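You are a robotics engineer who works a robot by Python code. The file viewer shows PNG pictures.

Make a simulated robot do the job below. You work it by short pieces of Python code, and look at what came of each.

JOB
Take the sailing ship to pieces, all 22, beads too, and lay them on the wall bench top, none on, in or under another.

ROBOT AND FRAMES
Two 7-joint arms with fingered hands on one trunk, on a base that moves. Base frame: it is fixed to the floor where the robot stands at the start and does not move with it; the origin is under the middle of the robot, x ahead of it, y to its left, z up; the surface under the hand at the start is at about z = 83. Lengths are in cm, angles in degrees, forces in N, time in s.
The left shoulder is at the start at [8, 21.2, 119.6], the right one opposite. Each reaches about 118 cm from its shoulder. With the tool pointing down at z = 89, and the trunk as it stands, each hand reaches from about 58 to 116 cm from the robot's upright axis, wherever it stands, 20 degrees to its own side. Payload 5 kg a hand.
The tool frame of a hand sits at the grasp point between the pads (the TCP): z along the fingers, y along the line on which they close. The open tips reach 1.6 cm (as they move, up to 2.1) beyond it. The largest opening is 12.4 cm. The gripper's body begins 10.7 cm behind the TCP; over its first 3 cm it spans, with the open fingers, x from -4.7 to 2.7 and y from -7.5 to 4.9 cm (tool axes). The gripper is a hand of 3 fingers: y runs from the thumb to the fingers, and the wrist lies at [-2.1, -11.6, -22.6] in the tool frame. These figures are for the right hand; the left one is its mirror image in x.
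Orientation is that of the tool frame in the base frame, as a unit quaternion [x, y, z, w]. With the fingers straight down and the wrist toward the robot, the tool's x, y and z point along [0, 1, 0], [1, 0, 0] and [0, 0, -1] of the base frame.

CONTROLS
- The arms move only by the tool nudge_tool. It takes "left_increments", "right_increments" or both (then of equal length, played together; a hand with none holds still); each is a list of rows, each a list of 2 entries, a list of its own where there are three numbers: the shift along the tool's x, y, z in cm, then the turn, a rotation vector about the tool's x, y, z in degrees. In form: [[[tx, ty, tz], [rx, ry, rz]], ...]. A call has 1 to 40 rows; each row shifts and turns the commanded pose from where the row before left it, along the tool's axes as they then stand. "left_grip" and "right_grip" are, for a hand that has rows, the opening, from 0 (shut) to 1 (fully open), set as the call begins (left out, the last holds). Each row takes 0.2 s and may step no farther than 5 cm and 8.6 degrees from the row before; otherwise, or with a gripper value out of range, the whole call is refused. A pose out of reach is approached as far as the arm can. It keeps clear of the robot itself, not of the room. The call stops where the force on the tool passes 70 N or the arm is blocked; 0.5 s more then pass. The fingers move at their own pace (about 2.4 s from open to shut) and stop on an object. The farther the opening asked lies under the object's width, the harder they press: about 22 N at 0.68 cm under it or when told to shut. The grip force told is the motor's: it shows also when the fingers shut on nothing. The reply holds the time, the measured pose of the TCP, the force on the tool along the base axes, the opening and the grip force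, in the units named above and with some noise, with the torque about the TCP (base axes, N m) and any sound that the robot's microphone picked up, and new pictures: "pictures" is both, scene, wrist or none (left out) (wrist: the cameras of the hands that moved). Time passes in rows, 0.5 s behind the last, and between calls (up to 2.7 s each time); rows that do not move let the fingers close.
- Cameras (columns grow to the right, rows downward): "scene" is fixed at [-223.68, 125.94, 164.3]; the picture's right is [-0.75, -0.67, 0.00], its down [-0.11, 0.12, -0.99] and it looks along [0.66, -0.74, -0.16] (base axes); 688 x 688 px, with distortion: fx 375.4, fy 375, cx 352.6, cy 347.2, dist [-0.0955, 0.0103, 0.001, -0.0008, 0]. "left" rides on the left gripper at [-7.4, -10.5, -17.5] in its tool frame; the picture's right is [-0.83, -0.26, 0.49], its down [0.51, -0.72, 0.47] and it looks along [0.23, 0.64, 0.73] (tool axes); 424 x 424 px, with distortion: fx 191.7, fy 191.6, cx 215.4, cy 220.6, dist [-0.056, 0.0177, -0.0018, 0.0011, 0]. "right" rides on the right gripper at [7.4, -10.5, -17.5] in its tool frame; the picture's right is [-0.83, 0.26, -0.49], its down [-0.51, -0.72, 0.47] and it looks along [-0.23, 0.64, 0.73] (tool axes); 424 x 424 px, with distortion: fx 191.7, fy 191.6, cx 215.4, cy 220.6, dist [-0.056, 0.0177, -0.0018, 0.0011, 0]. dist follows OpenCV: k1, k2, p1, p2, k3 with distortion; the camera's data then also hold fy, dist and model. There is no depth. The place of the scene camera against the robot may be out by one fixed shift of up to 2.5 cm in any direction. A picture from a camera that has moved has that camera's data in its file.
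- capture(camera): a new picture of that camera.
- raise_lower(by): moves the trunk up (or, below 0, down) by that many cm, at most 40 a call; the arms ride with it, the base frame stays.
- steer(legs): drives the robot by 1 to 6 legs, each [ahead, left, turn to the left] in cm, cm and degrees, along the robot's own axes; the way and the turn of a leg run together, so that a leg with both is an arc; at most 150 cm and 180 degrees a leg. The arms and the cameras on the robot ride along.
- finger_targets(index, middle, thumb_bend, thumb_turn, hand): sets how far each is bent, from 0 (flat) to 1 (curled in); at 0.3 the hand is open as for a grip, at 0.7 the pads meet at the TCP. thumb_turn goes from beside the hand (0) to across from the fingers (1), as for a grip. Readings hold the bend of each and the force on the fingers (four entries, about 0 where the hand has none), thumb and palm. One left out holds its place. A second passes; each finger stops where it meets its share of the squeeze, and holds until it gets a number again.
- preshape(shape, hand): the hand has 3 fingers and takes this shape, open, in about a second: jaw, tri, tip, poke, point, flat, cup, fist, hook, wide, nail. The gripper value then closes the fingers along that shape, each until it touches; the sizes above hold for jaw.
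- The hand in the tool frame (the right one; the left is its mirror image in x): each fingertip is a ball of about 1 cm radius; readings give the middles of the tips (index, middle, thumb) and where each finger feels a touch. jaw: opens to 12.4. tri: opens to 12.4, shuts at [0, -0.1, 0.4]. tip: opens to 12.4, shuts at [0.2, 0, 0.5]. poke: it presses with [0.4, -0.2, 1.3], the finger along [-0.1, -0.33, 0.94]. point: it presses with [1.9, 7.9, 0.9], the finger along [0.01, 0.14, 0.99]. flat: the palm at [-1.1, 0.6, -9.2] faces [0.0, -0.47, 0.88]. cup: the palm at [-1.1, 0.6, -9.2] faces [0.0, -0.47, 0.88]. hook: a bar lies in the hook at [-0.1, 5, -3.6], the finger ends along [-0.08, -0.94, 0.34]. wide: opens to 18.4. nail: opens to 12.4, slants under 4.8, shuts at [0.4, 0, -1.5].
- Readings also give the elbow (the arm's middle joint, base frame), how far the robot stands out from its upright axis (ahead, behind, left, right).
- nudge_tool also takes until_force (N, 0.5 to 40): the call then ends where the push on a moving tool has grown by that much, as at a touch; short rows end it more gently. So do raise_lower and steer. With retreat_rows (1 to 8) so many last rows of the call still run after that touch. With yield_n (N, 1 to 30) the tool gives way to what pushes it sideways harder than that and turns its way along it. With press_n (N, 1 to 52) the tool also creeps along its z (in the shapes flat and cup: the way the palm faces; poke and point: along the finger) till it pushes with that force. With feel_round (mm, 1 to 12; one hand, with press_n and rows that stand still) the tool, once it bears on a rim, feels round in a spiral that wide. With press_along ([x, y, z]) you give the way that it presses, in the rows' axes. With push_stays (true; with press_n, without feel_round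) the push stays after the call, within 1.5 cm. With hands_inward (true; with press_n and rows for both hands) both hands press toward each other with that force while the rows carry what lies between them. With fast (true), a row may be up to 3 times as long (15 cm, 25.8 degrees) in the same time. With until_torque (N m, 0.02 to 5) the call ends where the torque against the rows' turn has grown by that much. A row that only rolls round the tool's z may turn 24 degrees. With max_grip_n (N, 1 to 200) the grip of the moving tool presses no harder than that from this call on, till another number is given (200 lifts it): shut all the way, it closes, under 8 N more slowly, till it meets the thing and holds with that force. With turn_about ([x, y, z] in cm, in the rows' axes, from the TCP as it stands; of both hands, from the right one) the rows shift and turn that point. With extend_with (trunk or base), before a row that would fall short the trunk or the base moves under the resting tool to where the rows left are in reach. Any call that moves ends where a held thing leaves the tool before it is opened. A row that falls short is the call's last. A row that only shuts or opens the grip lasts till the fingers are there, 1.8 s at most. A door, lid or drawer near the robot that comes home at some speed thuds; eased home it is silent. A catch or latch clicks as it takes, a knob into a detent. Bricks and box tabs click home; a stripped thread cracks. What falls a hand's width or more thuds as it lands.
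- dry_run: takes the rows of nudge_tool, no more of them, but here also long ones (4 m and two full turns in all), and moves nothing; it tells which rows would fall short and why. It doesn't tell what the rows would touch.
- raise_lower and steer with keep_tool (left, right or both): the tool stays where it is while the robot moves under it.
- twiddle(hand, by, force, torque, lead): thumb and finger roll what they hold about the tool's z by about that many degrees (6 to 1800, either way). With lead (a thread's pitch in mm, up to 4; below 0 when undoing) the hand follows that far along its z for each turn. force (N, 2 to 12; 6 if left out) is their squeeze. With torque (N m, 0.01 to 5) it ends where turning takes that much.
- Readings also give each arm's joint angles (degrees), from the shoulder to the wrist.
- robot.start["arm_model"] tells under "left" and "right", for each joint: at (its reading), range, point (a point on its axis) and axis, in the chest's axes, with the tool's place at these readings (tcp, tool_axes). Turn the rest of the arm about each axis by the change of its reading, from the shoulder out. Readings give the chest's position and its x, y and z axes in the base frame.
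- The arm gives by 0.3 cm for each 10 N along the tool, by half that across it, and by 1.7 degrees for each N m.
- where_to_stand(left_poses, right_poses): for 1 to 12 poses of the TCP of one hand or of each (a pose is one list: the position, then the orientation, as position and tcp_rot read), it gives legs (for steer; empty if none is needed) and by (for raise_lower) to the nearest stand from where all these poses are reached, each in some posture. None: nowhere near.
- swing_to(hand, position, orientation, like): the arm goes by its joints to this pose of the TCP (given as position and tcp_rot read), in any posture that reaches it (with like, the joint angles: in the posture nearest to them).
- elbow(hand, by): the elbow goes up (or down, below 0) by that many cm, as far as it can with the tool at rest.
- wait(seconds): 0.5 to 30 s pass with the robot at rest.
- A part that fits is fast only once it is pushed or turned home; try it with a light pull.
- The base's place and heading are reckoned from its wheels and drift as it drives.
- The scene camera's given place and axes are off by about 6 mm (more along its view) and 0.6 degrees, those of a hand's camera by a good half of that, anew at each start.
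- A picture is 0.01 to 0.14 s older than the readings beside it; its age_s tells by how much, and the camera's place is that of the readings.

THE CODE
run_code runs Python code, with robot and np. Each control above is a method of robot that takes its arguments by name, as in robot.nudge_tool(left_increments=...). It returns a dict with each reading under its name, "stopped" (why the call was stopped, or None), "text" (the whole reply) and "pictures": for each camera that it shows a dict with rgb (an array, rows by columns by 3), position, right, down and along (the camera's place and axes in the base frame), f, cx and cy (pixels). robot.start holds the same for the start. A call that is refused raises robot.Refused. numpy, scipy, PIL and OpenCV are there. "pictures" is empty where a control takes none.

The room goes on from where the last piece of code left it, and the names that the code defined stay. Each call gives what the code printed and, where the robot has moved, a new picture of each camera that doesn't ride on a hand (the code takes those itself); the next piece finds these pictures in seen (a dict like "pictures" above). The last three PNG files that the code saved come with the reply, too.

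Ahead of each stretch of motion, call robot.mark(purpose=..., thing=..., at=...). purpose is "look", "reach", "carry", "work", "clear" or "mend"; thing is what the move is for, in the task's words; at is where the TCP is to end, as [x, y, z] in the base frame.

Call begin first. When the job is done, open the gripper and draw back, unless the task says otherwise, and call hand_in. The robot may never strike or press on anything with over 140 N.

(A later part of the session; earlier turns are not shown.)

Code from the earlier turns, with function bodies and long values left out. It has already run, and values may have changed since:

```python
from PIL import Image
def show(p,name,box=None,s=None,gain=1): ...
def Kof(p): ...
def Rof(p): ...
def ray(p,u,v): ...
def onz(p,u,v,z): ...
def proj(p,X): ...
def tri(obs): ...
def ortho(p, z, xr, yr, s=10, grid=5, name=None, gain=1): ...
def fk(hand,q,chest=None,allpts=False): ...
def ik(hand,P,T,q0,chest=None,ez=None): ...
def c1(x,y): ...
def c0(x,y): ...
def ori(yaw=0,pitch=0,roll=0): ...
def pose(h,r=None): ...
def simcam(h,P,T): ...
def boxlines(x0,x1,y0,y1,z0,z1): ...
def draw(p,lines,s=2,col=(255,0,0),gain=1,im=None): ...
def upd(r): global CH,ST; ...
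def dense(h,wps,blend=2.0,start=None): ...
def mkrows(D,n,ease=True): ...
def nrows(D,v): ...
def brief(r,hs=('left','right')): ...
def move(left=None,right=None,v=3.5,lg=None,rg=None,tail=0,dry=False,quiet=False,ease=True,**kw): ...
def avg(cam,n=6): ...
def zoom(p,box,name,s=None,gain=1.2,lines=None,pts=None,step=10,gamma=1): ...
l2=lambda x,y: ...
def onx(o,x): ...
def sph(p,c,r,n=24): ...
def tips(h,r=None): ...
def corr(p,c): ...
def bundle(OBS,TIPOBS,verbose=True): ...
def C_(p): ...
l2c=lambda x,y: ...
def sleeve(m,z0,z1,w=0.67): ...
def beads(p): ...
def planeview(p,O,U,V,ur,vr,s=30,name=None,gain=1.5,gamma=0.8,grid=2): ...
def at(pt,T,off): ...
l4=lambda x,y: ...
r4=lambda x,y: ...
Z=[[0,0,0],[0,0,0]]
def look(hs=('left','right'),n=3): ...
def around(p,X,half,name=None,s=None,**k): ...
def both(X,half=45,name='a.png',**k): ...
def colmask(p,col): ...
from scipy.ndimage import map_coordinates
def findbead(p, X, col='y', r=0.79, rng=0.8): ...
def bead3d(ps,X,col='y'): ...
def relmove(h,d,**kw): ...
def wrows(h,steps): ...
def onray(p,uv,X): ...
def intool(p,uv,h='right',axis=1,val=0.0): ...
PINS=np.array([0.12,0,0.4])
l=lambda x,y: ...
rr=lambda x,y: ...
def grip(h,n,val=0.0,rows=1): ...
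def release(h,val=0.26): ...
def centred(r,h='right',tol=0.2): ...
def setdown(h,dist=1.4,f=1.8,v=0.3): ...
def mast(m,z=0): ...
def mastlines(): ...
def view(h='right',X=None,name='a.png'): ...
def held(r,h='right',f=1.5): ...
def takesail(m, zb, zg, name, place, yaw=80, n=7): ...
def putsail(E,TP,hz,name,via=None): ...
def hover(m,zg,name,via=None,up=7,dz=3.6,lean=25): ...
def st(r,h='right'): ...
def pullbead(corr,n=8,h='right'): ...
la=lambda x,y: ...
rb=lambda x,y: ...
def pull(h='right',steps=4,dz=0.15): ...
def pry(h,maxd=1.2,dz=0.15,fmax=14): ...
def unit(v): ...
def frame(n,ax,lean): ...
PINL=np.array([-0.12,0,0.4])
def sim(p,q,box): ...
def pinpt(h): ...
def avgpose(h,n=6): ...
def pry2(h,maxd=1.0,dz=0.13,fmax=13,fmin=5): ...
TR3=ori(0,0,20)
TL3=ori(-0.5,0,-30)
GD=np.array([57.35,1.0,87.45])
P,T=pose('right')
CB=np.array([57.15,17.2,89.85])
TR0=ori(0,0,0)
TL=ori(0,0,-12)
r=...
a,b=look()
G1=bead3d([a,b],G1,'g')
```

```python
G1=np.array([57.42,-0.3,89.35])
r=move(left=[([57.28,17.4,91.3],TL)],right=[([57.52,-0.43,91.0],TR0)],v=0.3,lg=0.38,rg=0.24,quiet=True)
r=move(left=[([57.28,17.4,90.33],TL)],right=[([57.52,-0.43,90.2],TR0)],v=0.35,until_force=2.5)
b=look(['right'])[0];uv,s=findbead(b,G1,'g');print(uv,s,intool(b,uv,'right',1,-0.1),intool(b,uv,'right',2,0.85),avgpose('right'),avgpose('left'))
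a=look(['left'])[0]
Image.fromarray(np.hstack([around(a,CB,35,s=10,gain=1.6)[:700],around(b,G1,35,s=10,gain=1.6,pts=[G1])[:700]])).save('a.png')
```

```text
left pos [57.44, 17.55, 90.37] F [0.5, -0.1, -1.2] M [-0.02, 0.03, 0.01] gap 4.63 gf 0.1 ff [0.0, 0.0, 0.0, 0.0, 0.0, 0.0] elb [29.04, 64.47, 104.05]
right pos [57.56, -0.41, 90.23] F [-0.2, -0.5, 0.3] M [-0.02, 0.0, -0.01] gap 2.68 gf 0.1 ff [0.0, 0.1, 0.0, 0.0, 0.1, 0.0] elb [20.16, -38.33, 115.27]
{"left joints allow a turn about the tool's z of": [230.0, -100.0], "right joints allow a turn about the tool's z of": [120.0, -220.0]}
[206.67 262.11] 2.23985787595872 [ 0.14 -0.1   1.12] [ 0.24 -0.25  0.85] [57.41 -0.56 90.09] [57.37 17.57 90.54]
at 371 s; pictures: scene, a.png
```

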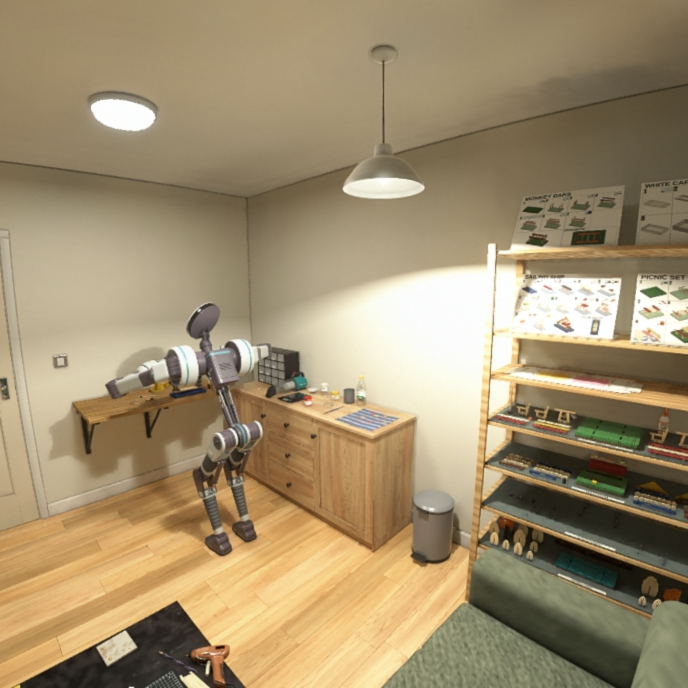

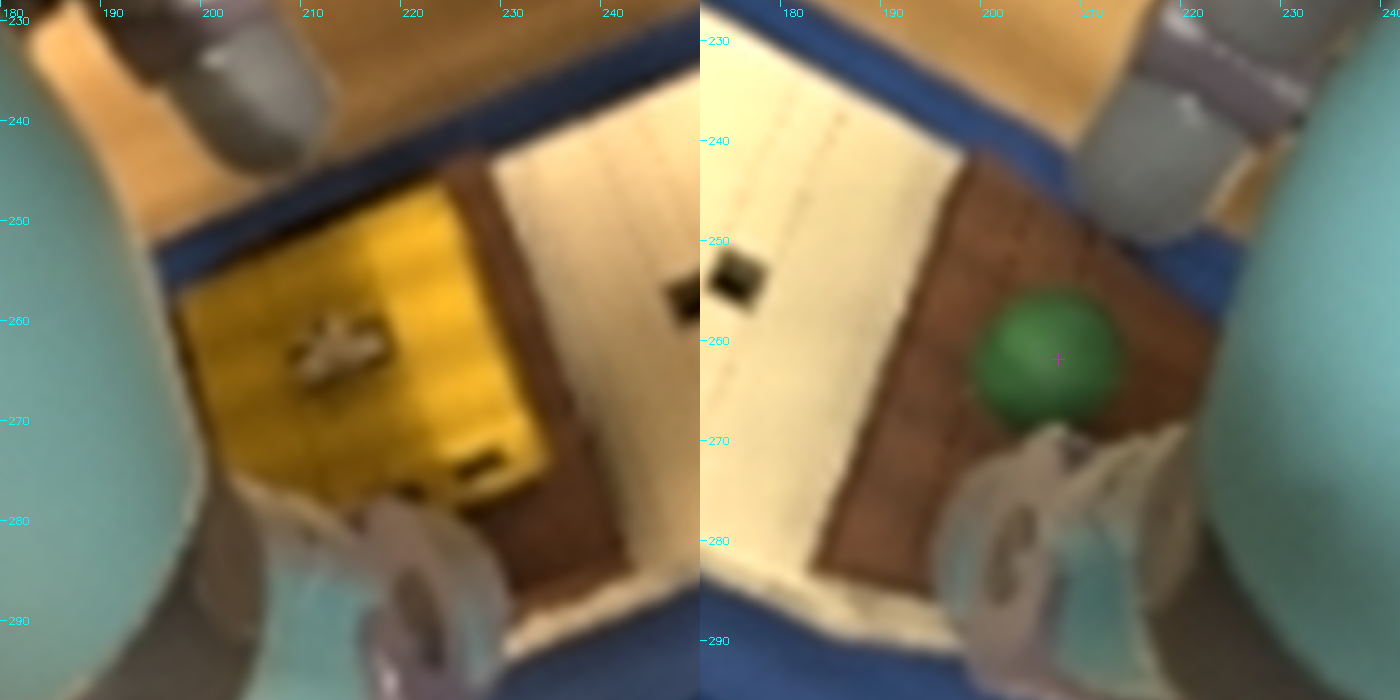

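```python
r=upd(robot.nudge_tool(right_increments=[[[0.04,-0.04,0.09],[0,0,0]]]*2,left_increments=wrows('left',[[-0.04,-0.05,-0.04]]*2),until_force=2));brief(r)
r=upd(robot.nudge_tool(left_increments=[Z]*5,right_increments=[Z]*5,left_grip=0,right_grip=0,max_grip_n=3.5));brief(r)
print(r['left_fingertips'],r['right_fingertips']);centred(r)
a,b=look()
Image.fromarray(np.hstack([around(a,CB,35,s=10,gain=1.6)[:700],around(b,G1,35,s=10,gain=1.6)[:700]])).save('a.png')
```

```text
left pos [57.33, 17.22, 90.44] F [-0.8, 0.4, -0.6] M [-0.04, 0.0, 0.01] gap 4.63 gf 0.0 ff [0.1, 0.0, 0.0, 0.0, 0.1, 0.0] elb [29.08, 64.53, 103.99]
right pos [57.53, -0.33, 90.04] F [-0.6, 0.1, 0.7] M [-0.02, 0.0, 0.03] gap 2.68 gf 0.0 ff [0.1, 0.0, 0.0, 0.1, 0.5, 0.0] elb [19.87, -38.1, 115.17]
{'right_touch': [None, None, [-0.01, -2.58, 1.46]], "left joints allow a turn about the tool's z of": [230.0, -100.0], "right joints allow a turn about the tool's z of": [130.0, -220.0]}
left pos [57.31, 17.21, 90.43] F [-0.9, -0.8, -0.4] M [0.02, 0.04, -0.03] gap 2.49 gf 3.2 ff [0.9, 0.0, 0.0, 0.0, 2.1, 0.0] elb [29.08, 64.53, 103.99]
right pos [57.51, -0.38, 90.03] F [-1.5, -1.6, 0.9] M [0.03, -0.04, 0.05] gap 1.98 gf 3.6 ff [1.7, 0.0, 0.1, 0.0, 2.4, 0.0] elb [20.27, -38.27, 115.15]
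{'left_mean force': [-0.06, 0.12, 0.1], 'left_touch': [[-0.2, 1.34, 0.49], None, [0.04, -1.92, 0.6]], 'right_mean force': [-0.72, -0.63, 0.12], 'right_touch': [[0.63, 2.07, 1.66], None, [0.36, -2.86, 1.61]], "left joints allow a turn about the tool's z of": [230.0, -100.0], "right joints allow a turn about the tool's z of": [130.0, -220.0]}
[[-0.19, 1.9, 0.54], [1.25, -0.38, -6.48], [0.01, -2.42, 0.32]] [[0.28, 1.78, 0.55], [-1.38, -0.4, -6.59], [0.05, -2.46, 0.41]]
off 0.33
at 373 s; pictures: scene, a.png
```

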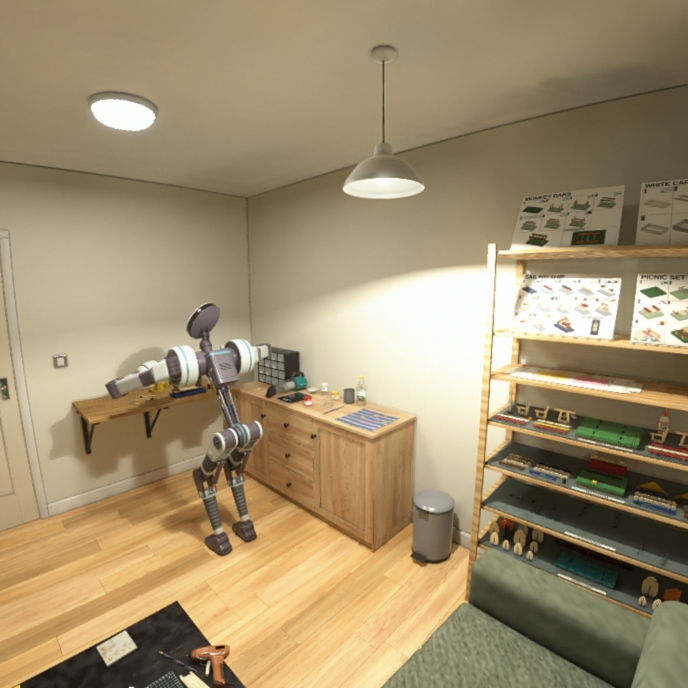

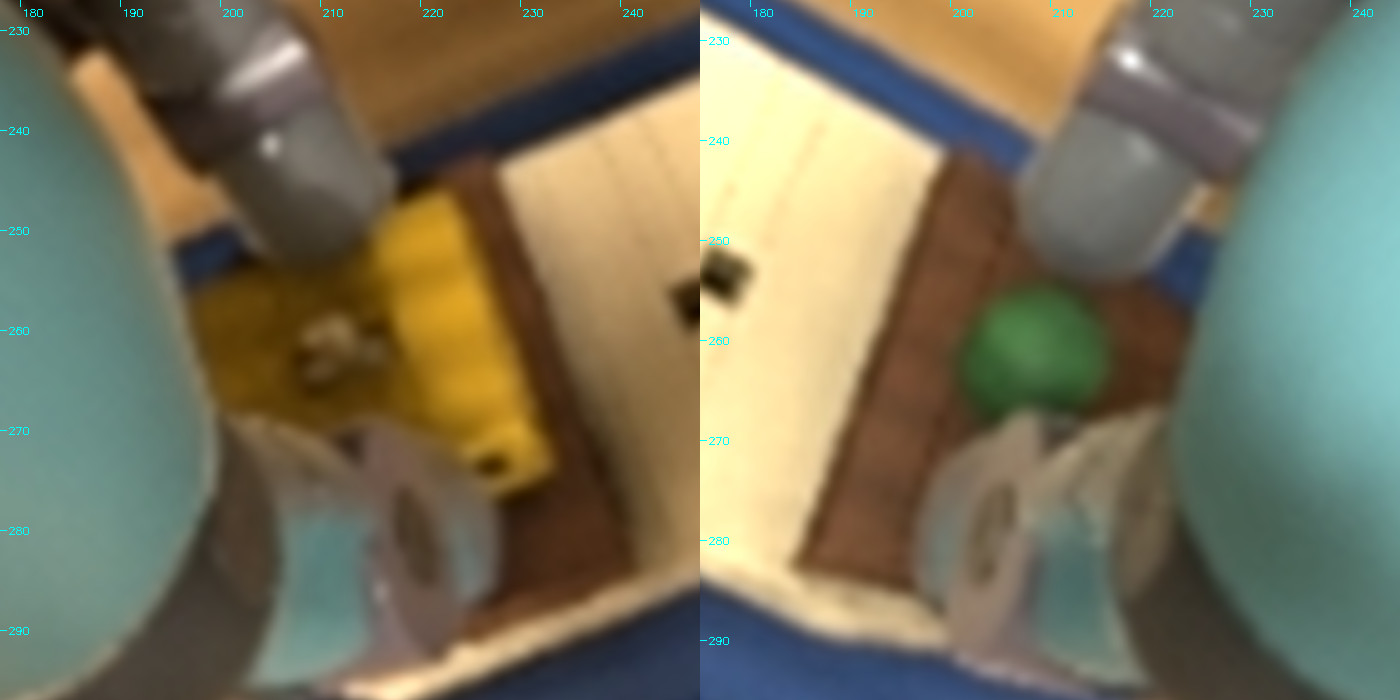

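```python
robot.mark(purpose="mend",thing="fore green bead",at=[57.5,-0.35,90.25])
r=upd(robot.nudge_tool(right_increments=[Z]+wrows('right',[[-0.05,0.03,0.2]]),right_grip=0.21));st(r,'right')
r=grip('right',3.5)
if not held(r,'right',1.0): r=upd(robot.nudge_tool(right_increments=[Z]*3));st(r,'right')
centred(r)
b=look(['right'])[0];around(b,G1,35,'a.png',s=10,gain=1.6)
```

```text
z 90.25 F [0.0, -0.2, -0.2] ff 0.0 0.0 touch None tips [0.24, 2.33, 0.43] [0.05, -2.46, 0.41] None None
right pos [57.34, -0.23, 90.2] F [-1.5, -0.6, 0.5] M [-0.03, -0.04, 0.02] gap 1.88 gf 3.5 ff [3.6, 0.0, 0.1, 0.1, 4.9, 0.0] elb [20.03, -38.22, 115.43]
{'left_mean force': [0.04, 0.46, 4.79], 'left_touch': [[-0.22, 1.41, 0.75], None, [0.0, -1.69, 0.79]], 'right_mean force': [-0.84, -0.38, 0.1], 'right_touch': [[0.59, 2.24, 1.71], None, [0.44, -2.69, 1.66]], "right joints allow a turn about the tool's z of": [120.0, -220.0]}
[[0.2, 1.97, 0.45], [-1.24, -0.47, -6.3], [0.08, -2.15, 0.42]]
off 0.38
at 376 s; pictures: scene, a.png
```

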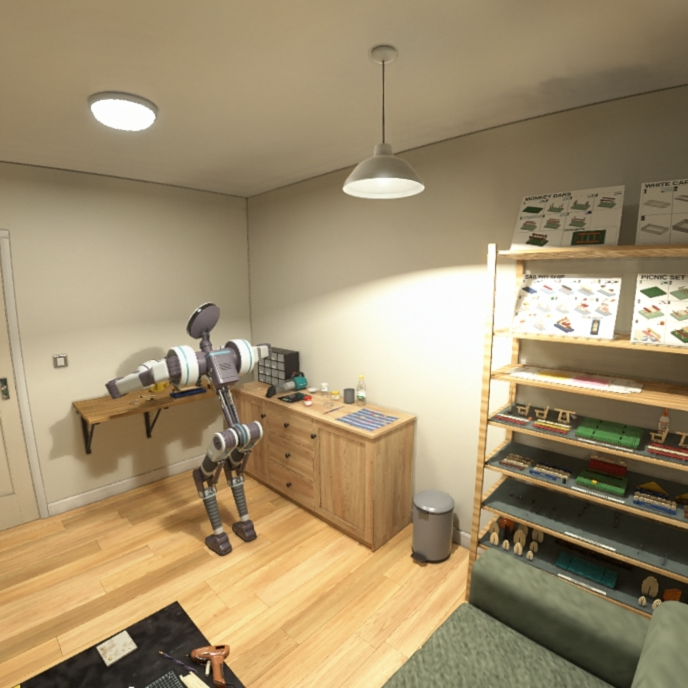

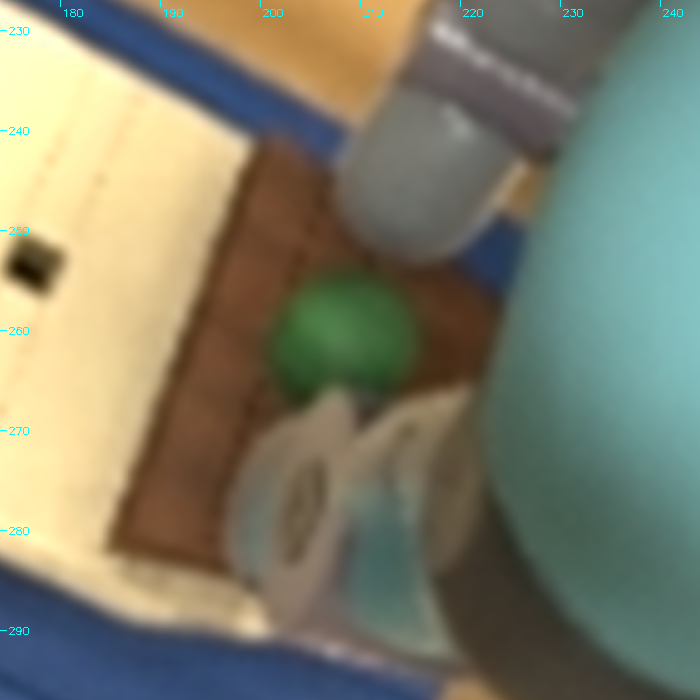

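```python
r=upd(robot.nudge_tool(right_increments=[Z]+wrows('right',[[0.1,0,0.35]]),right_grip=0.21));st(r,'right')
r=upd(robot.nudge_tool(right_increments=[Z],right_grip=0.125));st(r,'right');print(r['right_finger_gap'])
b=look(['right'])[0];uv,s=findbead(b,G1,'g');P,T=pose('right');q=intool(b,uv,'right',2,avgpose('right')[2]+0.1-89.38);print(uv,s,q,intool(b,uv,'right',1,-0.1),avgpose('right'))
around(b,G1,35,'a.png',s=10,gain=1.6)
```

```text
z 90.6 F [-0.2, 0.2, 1.2] ff 0.0 0.0 touch None tips [0.2, 2.35, 0.63] [0.01, -2.37, 0.35] None None
  z 90.63 F [0.2, 0.2, -0.3] ff 0.1 0.1 touch None tips [0.2, 1.63, 0.58] [0.01, -1.94, 0.28] None None
1.52
[206.52 262.85] 1.4403150163342542 [0.17 0.01 1.31] [ 0.24 -0.1   1.1 ] [57.34 -0.28 90.59]
at 378 s; pictures: scene, a.png
```

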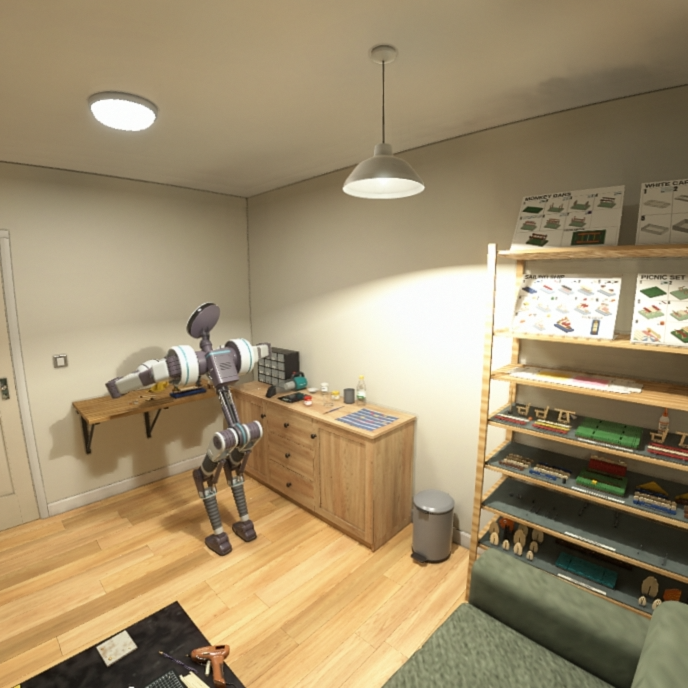

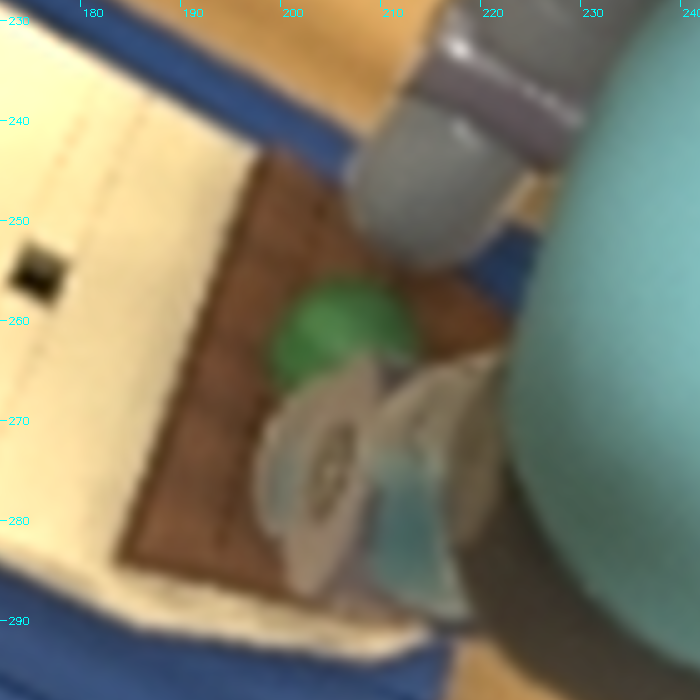

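```python
r=upd(robot.nudge_tool(right_increments=[[[0.02,0.04,0.15],[0,0,0]]]*3,until_force=1.8));st(r,'right')
r=grip('right',3.5)
if not held(r,'right',1.0): r=upd(robot.nudge_tool(right_increments=[Z]*3));st(r,'right')
centred(r)
b=look(['right'])[0];around(b,G1,35,'a.png',s=10,gain=1.6)
```

```text
z 90.32 F [-1.9, -0.5, 2.9] ff 0.0 0.0 touch None tips [0.2, 1.63, 0.58] [-0.04, -2.01, 0.45] None None
STOPPED: stopped in row 1 (right hand): the held thing left the tool; the commanded pose is now the measured one
right pos [57.83, -0.41, 90.24] F [0.1, -2.8, 3.2] M [-0.04, -0.09, -0.03] gap 0.91 gf 4.1 ff [3.0, 0.1, 0.0, 0.1, 3.5, 0.0] elb [20.43, -38.06, 115.78]
{'left_mean force': [0.42, 2.45, 10.39], 'left_touch': [[0.33, 1.21, 1.43], None, [0.8, -1.84, 1.42]], 'right_mean force': [0.45, -0.85, 1.35], 'right_touch': [[0.63, 1.64, 1.72], None, [0.23, -1.29, 0.68]], "right joints allow a turn about the tool's z of": [110.0, -220.0], 'stopped in row 1 (right hand)': 'the held thing left the tool; the commanded pose is now the measured one'}
[[0.27, 1.37, 0.56], [-1.21, -0.42, -6.54], [-0.07, -1.73, 0.33]]
  z 90.22 F [-0.7, -1.0, 1.0] ff 0.4 2.3 touch [None, None, [0.26, -1.15, 0.51]] tips [0.32, 0.94, 0.42] [-0.11, -1.59, 0.35] None None
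at 382 s; pictures: scene, a.png
```

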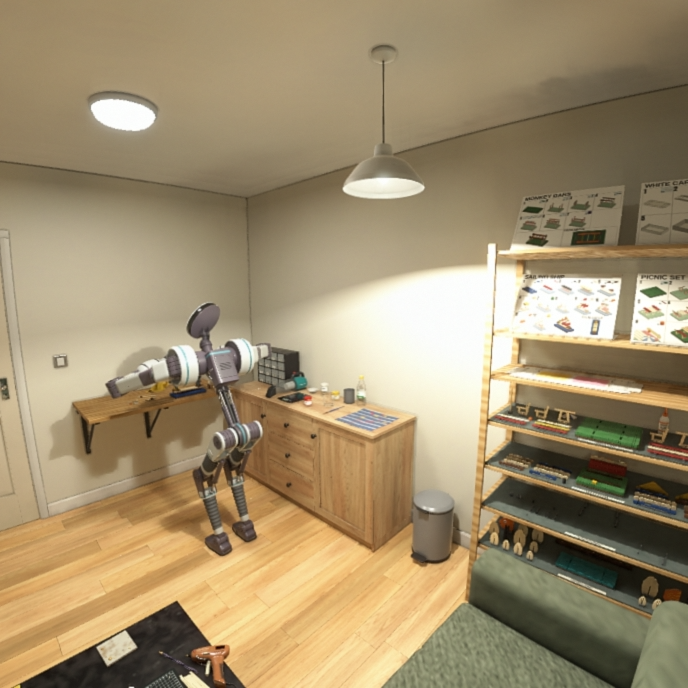

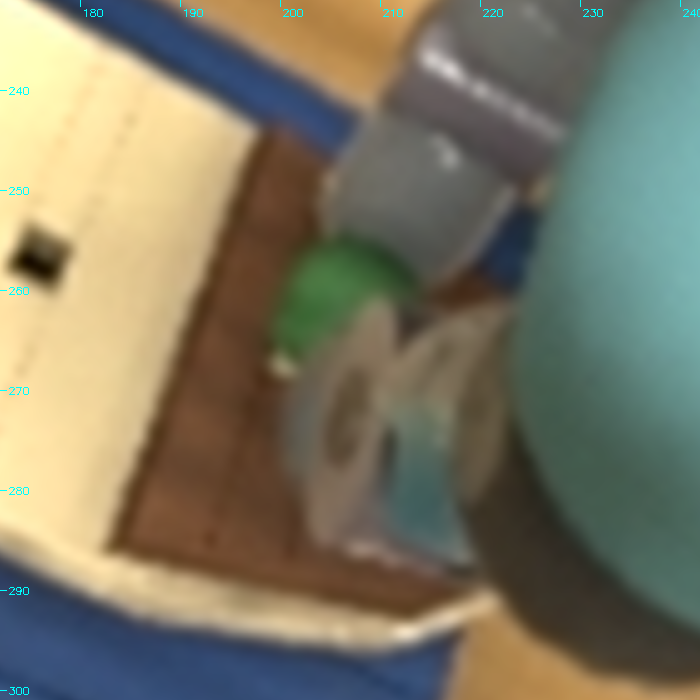

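```python
brief(r);print(r['left_fingertips'],r['right_fingertips'])
a,b=look(n=5)
for uv in [(206,261)]:
    for y in (-0.5,-0.35,-0.2): print(intool(b,uv,'right',1,y))
Image.fromarray(np.hstack([around(a,CB,35,s=10,gain=1.6)[:700],zoom(b,(190,240,230,280),None,s=18,gain=1.8,step=5)[:700],around(a,G1,25,s=14,gain=1.6)[:700]])).save('a.png')
print(avgpose('right'),avgpose('left'))
```

```text
left pos [57.23, 17.44, 91.05] F [-0.5, 0.3, 3.8] M [0.02, 0.02, 0.0] gap 0.84 gf 3.5 ff [3.4, 0.0, 0.0, 0.0, 3.1, 0.0] elb [29.39, 64.26, 104.76]
right pos [57.77, -0.44, 90.22] F [-0.7, -1.0, 1.0] M [-0.02, 0.02, 0.0] gap 0.83 gf 3.3 ff [0.4, 0.1, 0.0, 0.0, 2.3, 0.0] elb [20.43, -38.06, 115.78]
{'left_mean force': [0.05, 0.57, 3.85], 'left_touch': [[0.08, 1.14, 1.24], None, [0.67, -1.88, 1.41]], 'right_mean force': [-1.61, -1.05, 1.13], 'right_touch': [None, None, [0.26, -1.15, 0.51]], "right joints allow a turn about the tool's z of": [110.0, -220.0]}
[[-0.43, 1.09, 0.47], [1.25, -0.38, -6.48], [0.07, -1.65, 0.3]] [[0.32, 0.94, 0.42], [-1.21, -0.42, -6.54], [-0.11, -1.59, 0.35]]
[ 0.92 -0.5  -0.2 ]
[ 0.83 -0.35  0.07]
[ 0.73 -0.2   0.34]
[57.74 -0.37 90.23] [57.37 17.39 91.17]
at 382 s; pictures: none, as the robot has not moved
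```

```python
Image.fromarray(np.hstack([around(a,CB,35,s=10,gain=1.6)[:700],zoom(b,(190,240,230,280),None,s=18,gain=1.8,step=5)[:700]])).save('c.png')
around(a,G1,25,'d.png',s=14,gain=1.6);print('ok')
```

```text
ok
at 382 s; pictures: c.png, d.png
```

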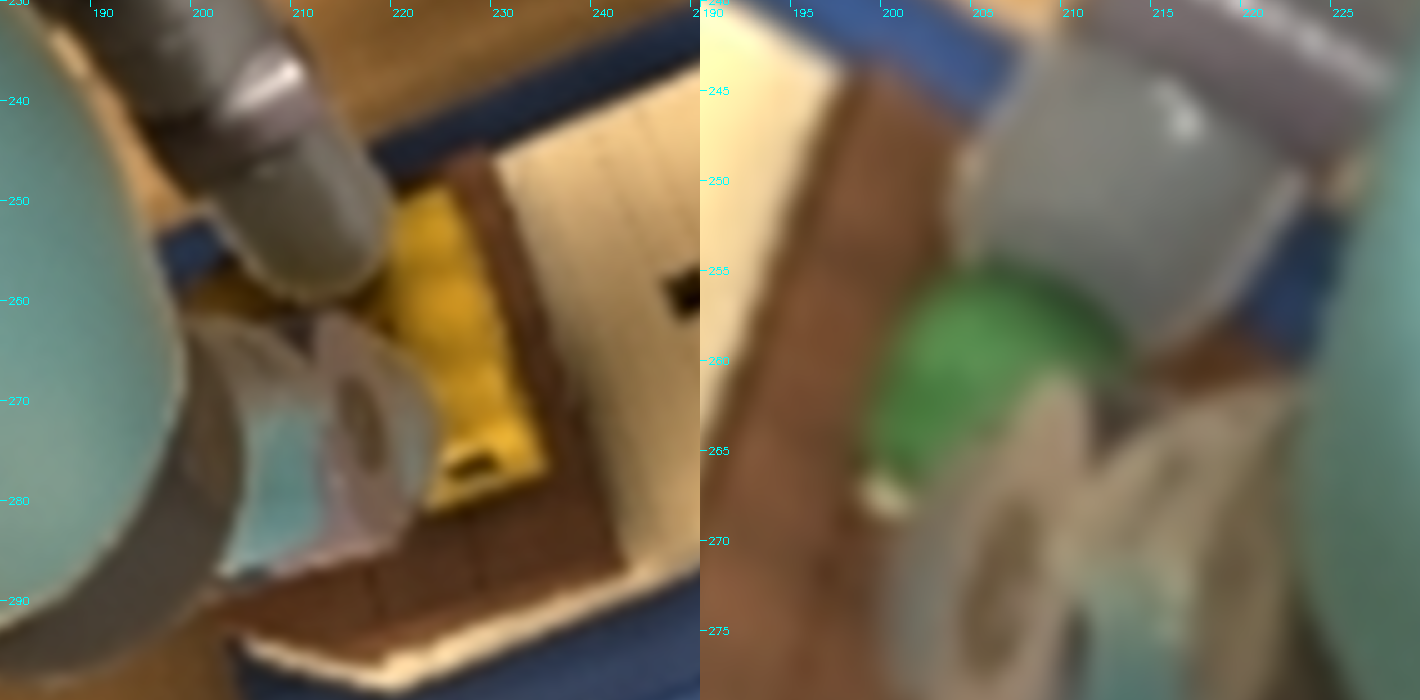

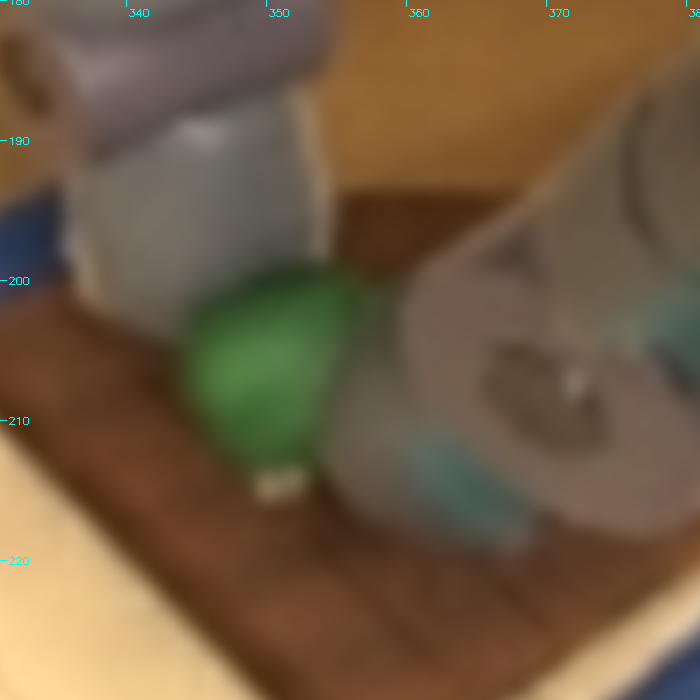

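```python
for z in (88.6,89.0,89.3): print(z,'patch',onz(b,200.3,267.3,z).round(2),onz(a,351,214.5,z).round(2))
for z in (89.35,89.6,89.9): print(z,'bead',onz(b,206.3,261,z).round(2),onz(a,350.5,206,z).round(2))
print('socket',onz(b,176,256.3,87.9).round(2));print(tips('right'))
Image.fromarray(np.hstack([ortho(a,88.6,(53,62),(-5,5),s=75,grid=1,gain=1.7),ortho(b,88.6,(53,62),(-5,5),s=75,grid=1,gain=1.7)])).save('e.png')
```

```text
88.6 patch [57.23  0.25 88.6 ] [57.01  0.47 88.6 ]
89.0 patch [57.03  0.38 89.  ] [56.82  0.72 89.  ]
89.3 patch [56.88  0.48 89.3 ] [56.68  0.91 89.3 ]
89.35 bead [57.88  0.07 89.35] [57.65  0.24 89.35]
89.6 bead [57.74  0.16 89.6 ] [57.52  0.41 89.6 ]
89.9 bead [57.58  0.27 89.9 ] [57.36  0.6  89.9 ]
socket [57.38  3.17 87.9 ]
[[58.71 -0.13 89.8 ]
 [57.35 -1.62 96.77]
 [56.18 -0.54 89.87]]
at 382 s; pictures: e.png
```

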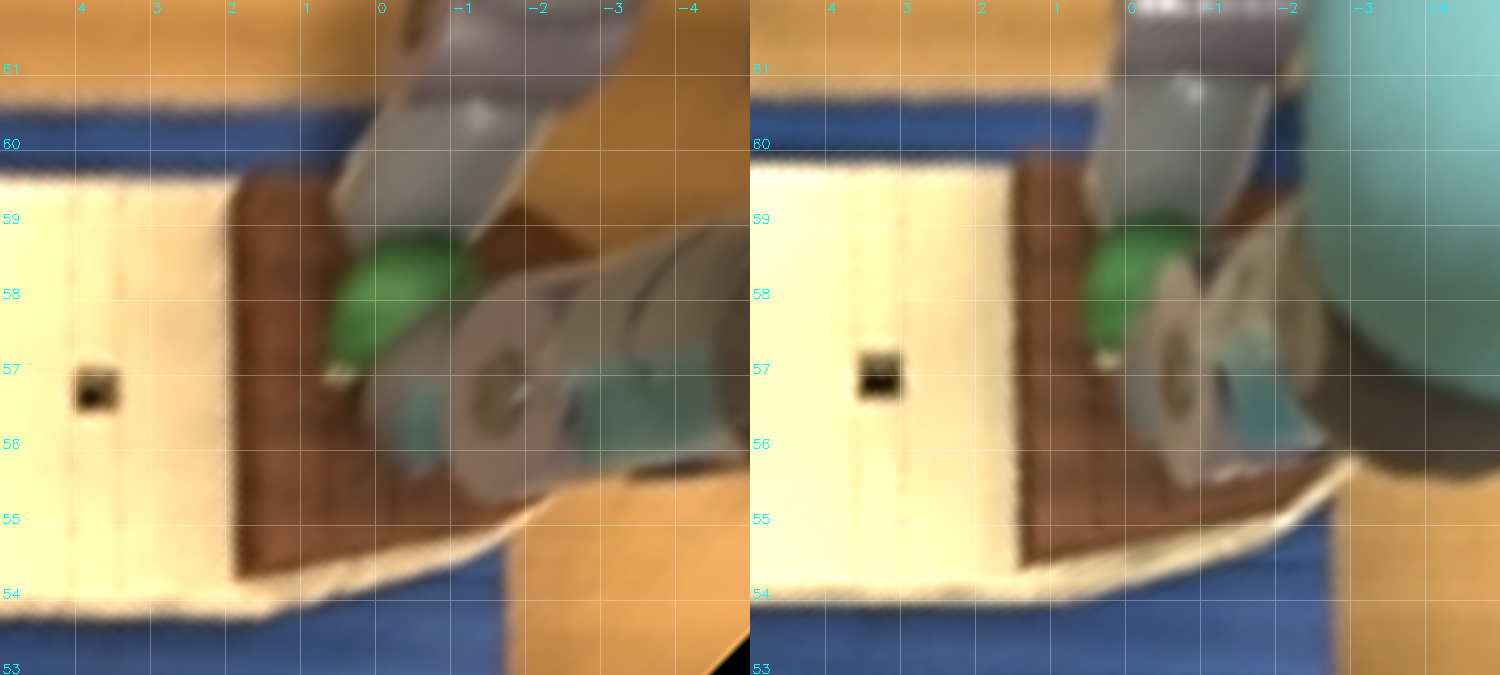

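```python
def edgepts(p,c,R=11):
    im=p['rgb'].astype(float);g=(im[...,1]-im[...,0])/(im.sum(2)+30)
    out=[]
    for t in np.arange(0,360,10):
        d=np.array([np.cos(np.radians(t)),np.sin(np.radians(t))]);rs=np.arange(2,R+3,0.1);q=np.array(c)+rs[:,None]*d
        v=map_coordinates(im[...,1]-im[...,0],[q[:,1],q[:,0]],order=1)
        i=np.argmax(v<0)
        if v[0]<8 or i==0 or i+22>=len(v): continue
        o=v[i+20];inn=v[max(i-22,0)]
        if o>-14: continue   # not deck-brown outside
        j=np.argmax(v<(o+inn)/2);out.append((t,*q[j]))
    return np.array(out)
from scipy.optimize import least_squares
def fitdir(p,pts,D,r=0.79):
    ds=np.array([ray(p,u,v) for _,u,v in pts]);al=np.arcsin(r/D)
    f=lambda x: np.arccos(np.clip(ds@ray(p,*x),-1,1))-al
    s=least_squares(lambda x:f(x)*190,pts[:,1:].mean(0)+[2,0],diff_step=1e-3);return s.x,np.abs(s.fun).mean()
ea=edgepts(a,(350.5,206));eb=edgepts(b,(206,261));print(ea[:,0],eb[:,0])
X0=np.array([57.5,0.2,89.8])
for r_ in (0.76,0.8):
    ua,_e=fitdir(a,ea,np.linalg.norm(X0-a['position']),r_);ub,_f=fitdir(b,eb,np.linalg.norm(X0-b['position']),r_);print(ua,_e,ub,_f)
    for z in (89.35,89.7,90.1): print(z,onz(b,*ub,z).round(2),(onz(a,*ua,z)-onz(b,*ub,z)).round(2))
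def darkc(p,c,h=5):
    x,y=int(c[0]),int(c[1]);w=p['rgb'][y-h:y+h+1,x-h:x+h+1].sum(2);w=np.clip(np.median(w)-w-30,0,None);Y,X=np.mgrid[y-h:y+h+1,x-h:x+h+1];return (w*X).sum()/w.sum(),(w*Y).sum()/w.sum()
sa=darkc(a,proj(a,[56.8,3.72,88.6])[0],6);sb=darkc(b,(176,256.3),6);print(onz(b,*sb,87.9),onz(a,*sa,87.9)-onz(b,*sb,87.9))
```

```text
[ 80.  90. 100. 110. 120. 130. 140. 150. 160. 170. 180. 300. 310.] [140. 150. 160. 170. 180. 190. 200. 210. 220. 230. 240. 250.]
[352.04 206.64] 0.2607798226294268 [206.44 262.41] 0.29209807159207324
89.35 [57.73  0.   89.35] [-0.24  0.17  0.  ]
89.7 [57.54  0.13 89.7 ] [-0.23  0.27  0.  ]
90.1 [57.33  0.27 90.1 ] [-0.22  0.39  0.  ]
[352.44 206.57] 0.1437139826429065 [206.82 262.56] 0.25246445811190704
89.35 [57.74 -0.04 89.35] [-0.26  0.17  0.  ]
89.7 [57.55  0.08 89.7 ] [-0.25  0.28  0.  ]
90.1 [57.33  0.23 90.1 ] [-0.24  0.4   0.  ]
[57.3   3.14 87.9 ] [-0.19  0.25  0.  ]
at 382 s; pictures: none, as the robot has not moved
```

```python
r=upd(robot.nudge_tool(right_increments=[Z]+wrows('right',[[-0.25,0.35,0.08]]),right_grip=0.125));st(r,'right');print(r['right_finger_gap'])
b=look(['right'],5)[0];eb=edgepts(b,(208,261));ub,_f=fitdir(b,eb,np.linalg.norm(X0-b['position']),0.8);Pm=avgpose('right')
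print(ub,_f,onz(b,*ub,89.38),intool(b,ub,'right',2,Pm[2]-89.38),Pm,onz(b,*darkc(b,proj(b,[57.3,3.14,87.9])[0],6),87.9))
around(b,G1,35,'a.png',s=10,gain=1.6)
```

```text
z 90.29 F [-0.5, -0.4, -0.6] ff 0.0 0.2 touch None tips [0.19, 1.82, 0.58] [0.06, -1.86, 0.45] None None
1.51
[210.2  262.79] 0.1454549073472748 [57.71 -0.16 89.38] [-0.1   0.28  0.97] [57.5  -0.06 90.35] [57.26  3.08 87.9 ]
at 383 s; pictures: scene, a.png
```

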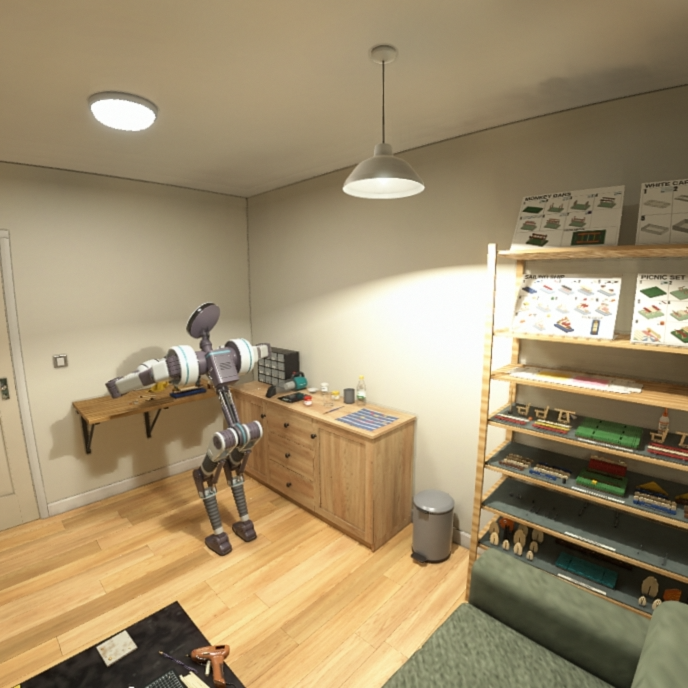

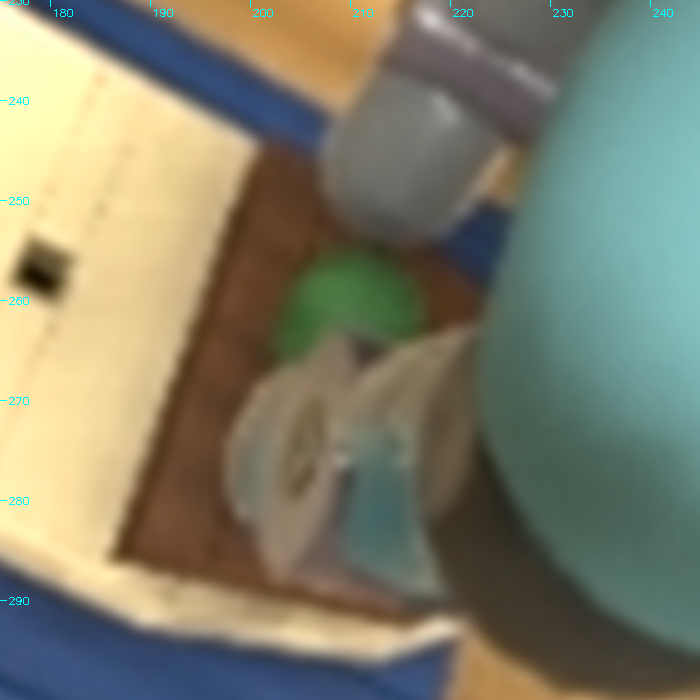

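```python
a=look(['left'],5)[0];ea=edgepts(a,(352,206));ua,_e=fitdir(a,ea,np.linalg.norm(X0-a['position']),0.8);print(ua,_e,ea[:,0])
for z in (89.35,89.7,90.1): print(z,onz(b,*ub,z).round(2),(onz(a,*ua,z)-onz(b,*ub,z)).round(2),intool(b,ub,'right',2,Pm[2]-z))
sa=darkc(a,proj(a,[57.1,3.4,87.9])[0],6);sb=darkc(b,proj(b,[57.3,3.14,87.9])[0],6);print(onz(b,*sb,87.9),onz(a,*sa,87.9)-onz(b,*sb,87.9))
around(a,G1,25,'d.png',s=14,gain=1.6)
```

```text
[353.02 206.52] 0.19673566797645317 [100. 110. 120. 130. 140. 150. 160. 170. 180. 190. 290. 300. 310. 320. 340.]
89.35 [57.72 -0.17 89.35] [-0.24  0.28  0.  ] [-0.11  0.3   1.  ]
89.7 [57.53 -0.03 89.7 ] [-0.23  0.38  0.  ] [0.02 0.1  0.65]
90.1 [57.31  0.12 90.1 ] [-0.22  0.49  0.  ] [ 0.17 -0.12  0.25]
[57.26  3.08 87.9 ] [-0.17  0.33  0.  ]
at 383 s; pictures: d.png
```

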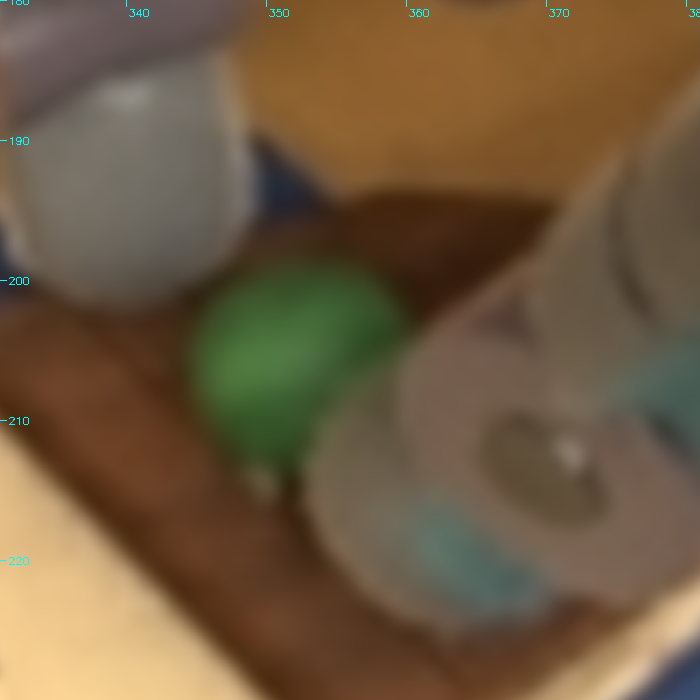

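```python
r=upd(robot.nudge_tool(right_increments=[[[-0.11,0.22,0.02],[0,0,0]]]))
r=grip('right',3.5)
if not held(r,'right',1.0): r=upd(robot.nudge_tool(right_increments=[Z]*2));st(r,'right')
centred(r)
b=look(['right'])[0];around(b,G1,35,'a.png',s=10,gain=1.6)
```

```text
right pos [57.7, -0.03, 90.27] F [-1.2, -0.5, 0.5] M [-0.03, 0.04, 0.05] gap 0.41 gf 3.3 ff [1.5, 0.0, 0.1, 0.0, 3.0, 0.0] elb [20.17, -38.03, 115.57]
{'left_mean force': [0.24, 0.26, 2.84], 'left_touch': [[0.01, 1.08, 1.28], None, [0.66, -1.94, 1.38]], 'right_mean force': [-0.49, -0.1, 0.39], 'right_touch': [[0.34, 0.23, 0.57], None, [0.23, -1.32, 0.62]], "right joints allow a turn about the tool's z of": [110.0, -220.0]}
[[0.32, 0.94, 0.53], [-1.21, -0.4, -5.74], [-0.11, -1.73, 0.42]]
off 0.18
at 385 s; pictures: scene, a.png
```

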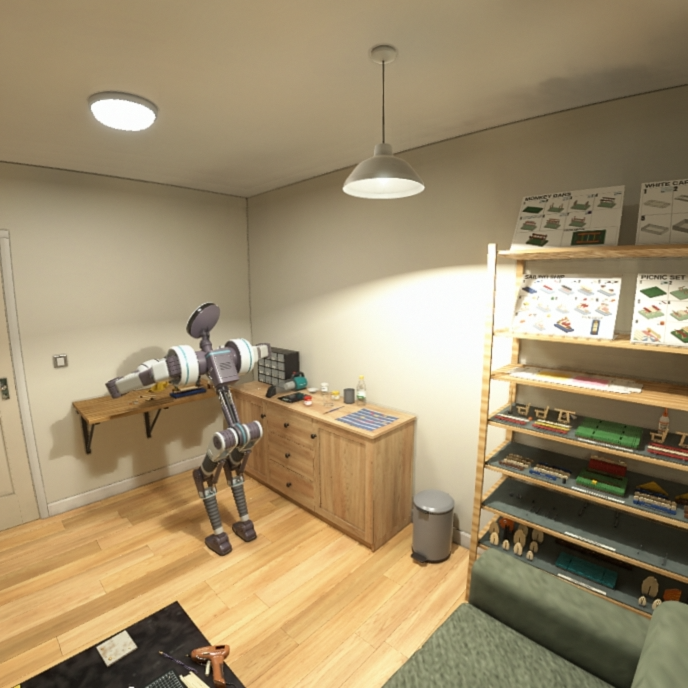

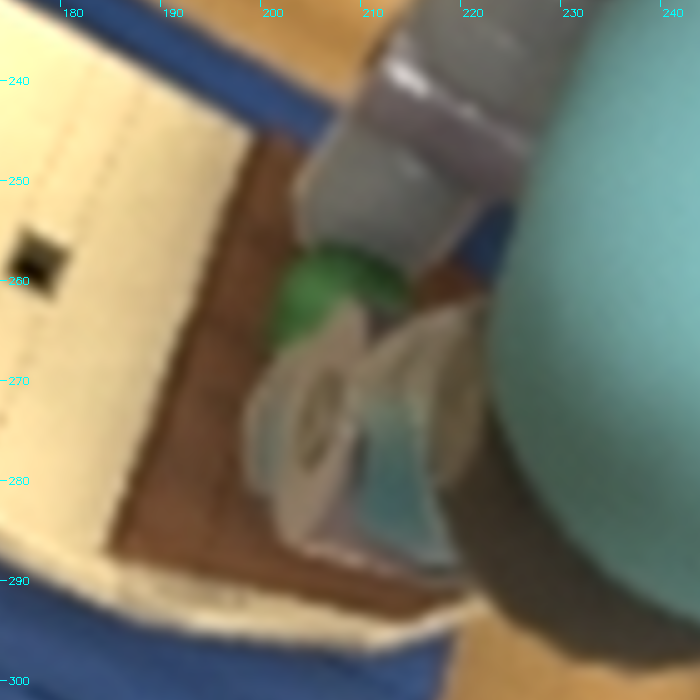

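```python
robot.mark(purpose="carry",thing="fore green bead and cabin",at=[66.5,-1.5,85.0])
Pl,_=pose('left');Pr,_=pose('right')
r=move(left=[(Pl+[0,0,2.0],None)],right=[(Pr+[0,0,1.6],None)],v=0.6,until_force=6,quiet=True);st(r,'right');st(r,'left');print(r['left_finger_gap'],r['right_finger_gap'])
a,b=look()
Image.fromarray(np.hstack([around(a,CB+[0,0,1],35,s=10,gain=1.6)[:700],around(b,G1+[0,0,1],35,s=10,gain=1.6)[:700]])).save('a.png')
```

```text
z 91.85 F [0.2, -0.3, 0.2] ff 3.8 3.8 touch [[0.41, 0.45, 0.51], None, [0.11, -0.88, 0.47]] tips [0.4, 0.74, 0.54] [-0.02, -1.42, 0.45] None None
  z 92.82 F [-0.3, 1.3, 0.4] ff 1.3 1.5 touch [[-0.07, 1.19, 1.46], None, [0.62, -1.85, 1.38]] tips [-0.39, 0.91, 0.49] [-0.02, -1.5, 0.25] None None
0.69 0.1
at 386 s; pictures: scene, a.png
```

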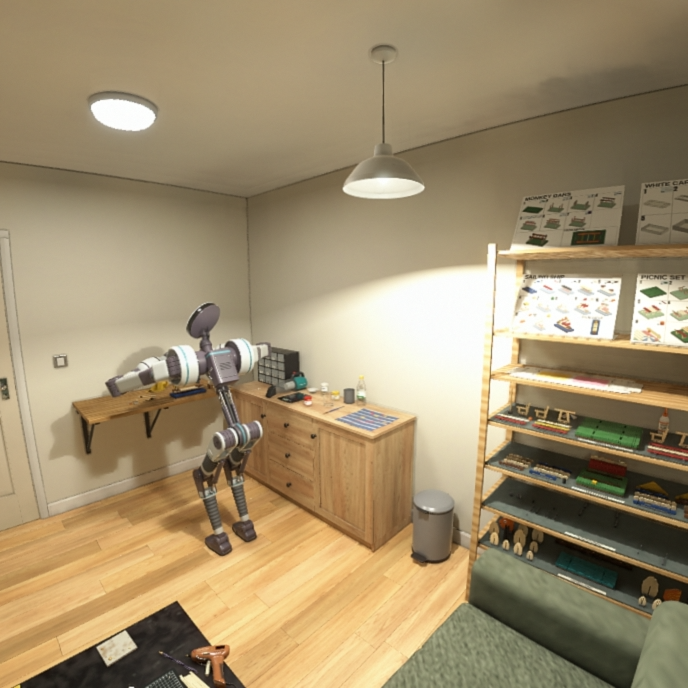

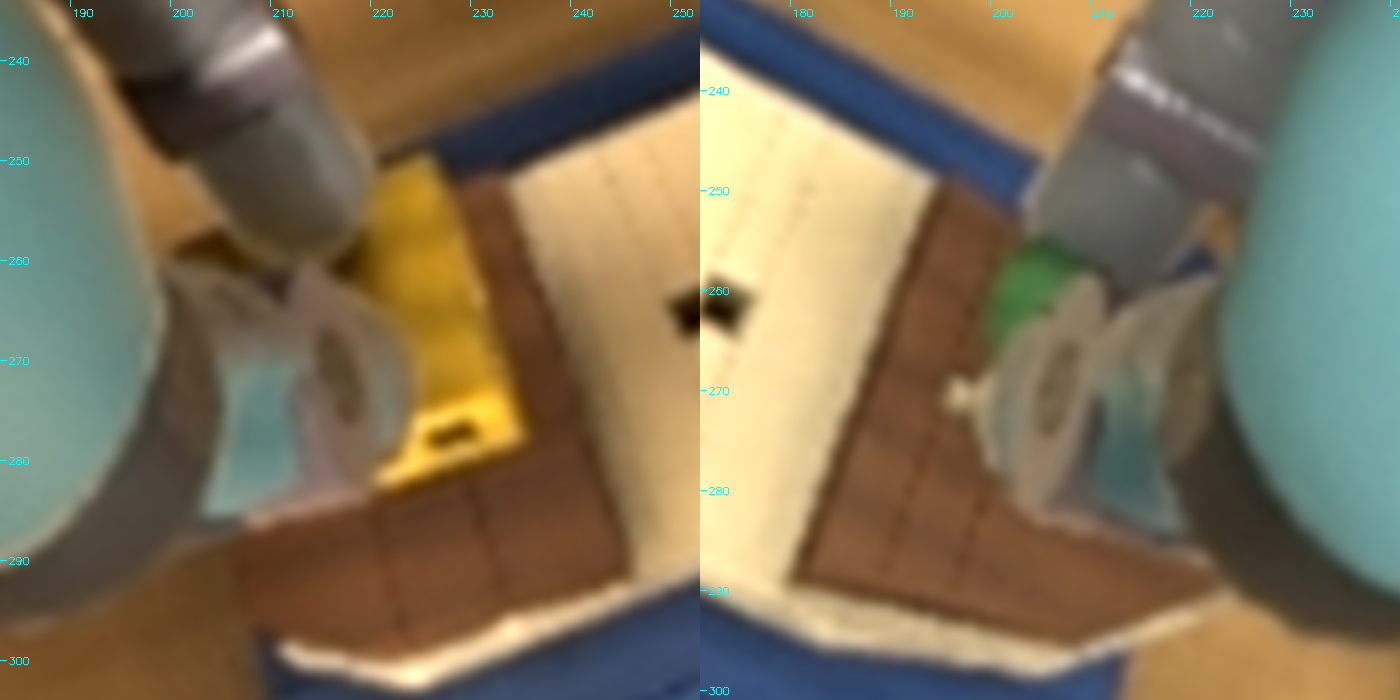

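```python
robot.mark(purpose="carry",thing="fore green bead",at=[67,1.4,84.9])
Pr,_=pose('right')
r=move(right=[([63.5,0.8,91.5],None,2.5),([67,1.4,88],None,2),([67,1.4,85.0],None)],v=3.6,max_grip_n=2.2,quiet=True);st(r,'right');print(r['right_finger_gap'])
if held(r,'right',0.7):
    robot.mark(purpose="clear",thing="fore green bead",at=[67,1.4,90])
    r=upd(robot.nudge_tool(right_increments=wrows('right',[[0,0,-0.12]])+[Z],right_grip=0.16));st(r,'right')
a,b=look()
Image.fromarray(np.hstack([zoom(a,(200,100,400,300),None,s=4,gain=1.4),zoom(b,(110,160,310,360),None,s=4,gain=1.5)])).save('a.png');st(r,'left')
```

```text
z 84.98 F [-0.9, -0.5, 0.5] ff 2.6 2.7 touch [[0.37, 0.38, 0.45], None, [0.2, -0.94, 0.56]] tips [0.3, 0.8, 0.47] [-0.09, -1.47, 0.39] None None
0.21
  z 84.86 F [0.1, 0.0, -0.4] ff 0.0 0.0 touch None tips [0.27, 0.99, 0.61] [-0.08, -1.75, 0.38] None None
  z 92.81 F [0.0, 0.7, 0.2] ff 1.7 1.9 touch [[-0.09, 1.22, 1.55], None, [0.7, -1.81, 1.38]] tips [-0.36, 1.04, 0.37] [-0.02, -1.5, 0.25] None None
at 389 s; pictures: scene, a.png
```

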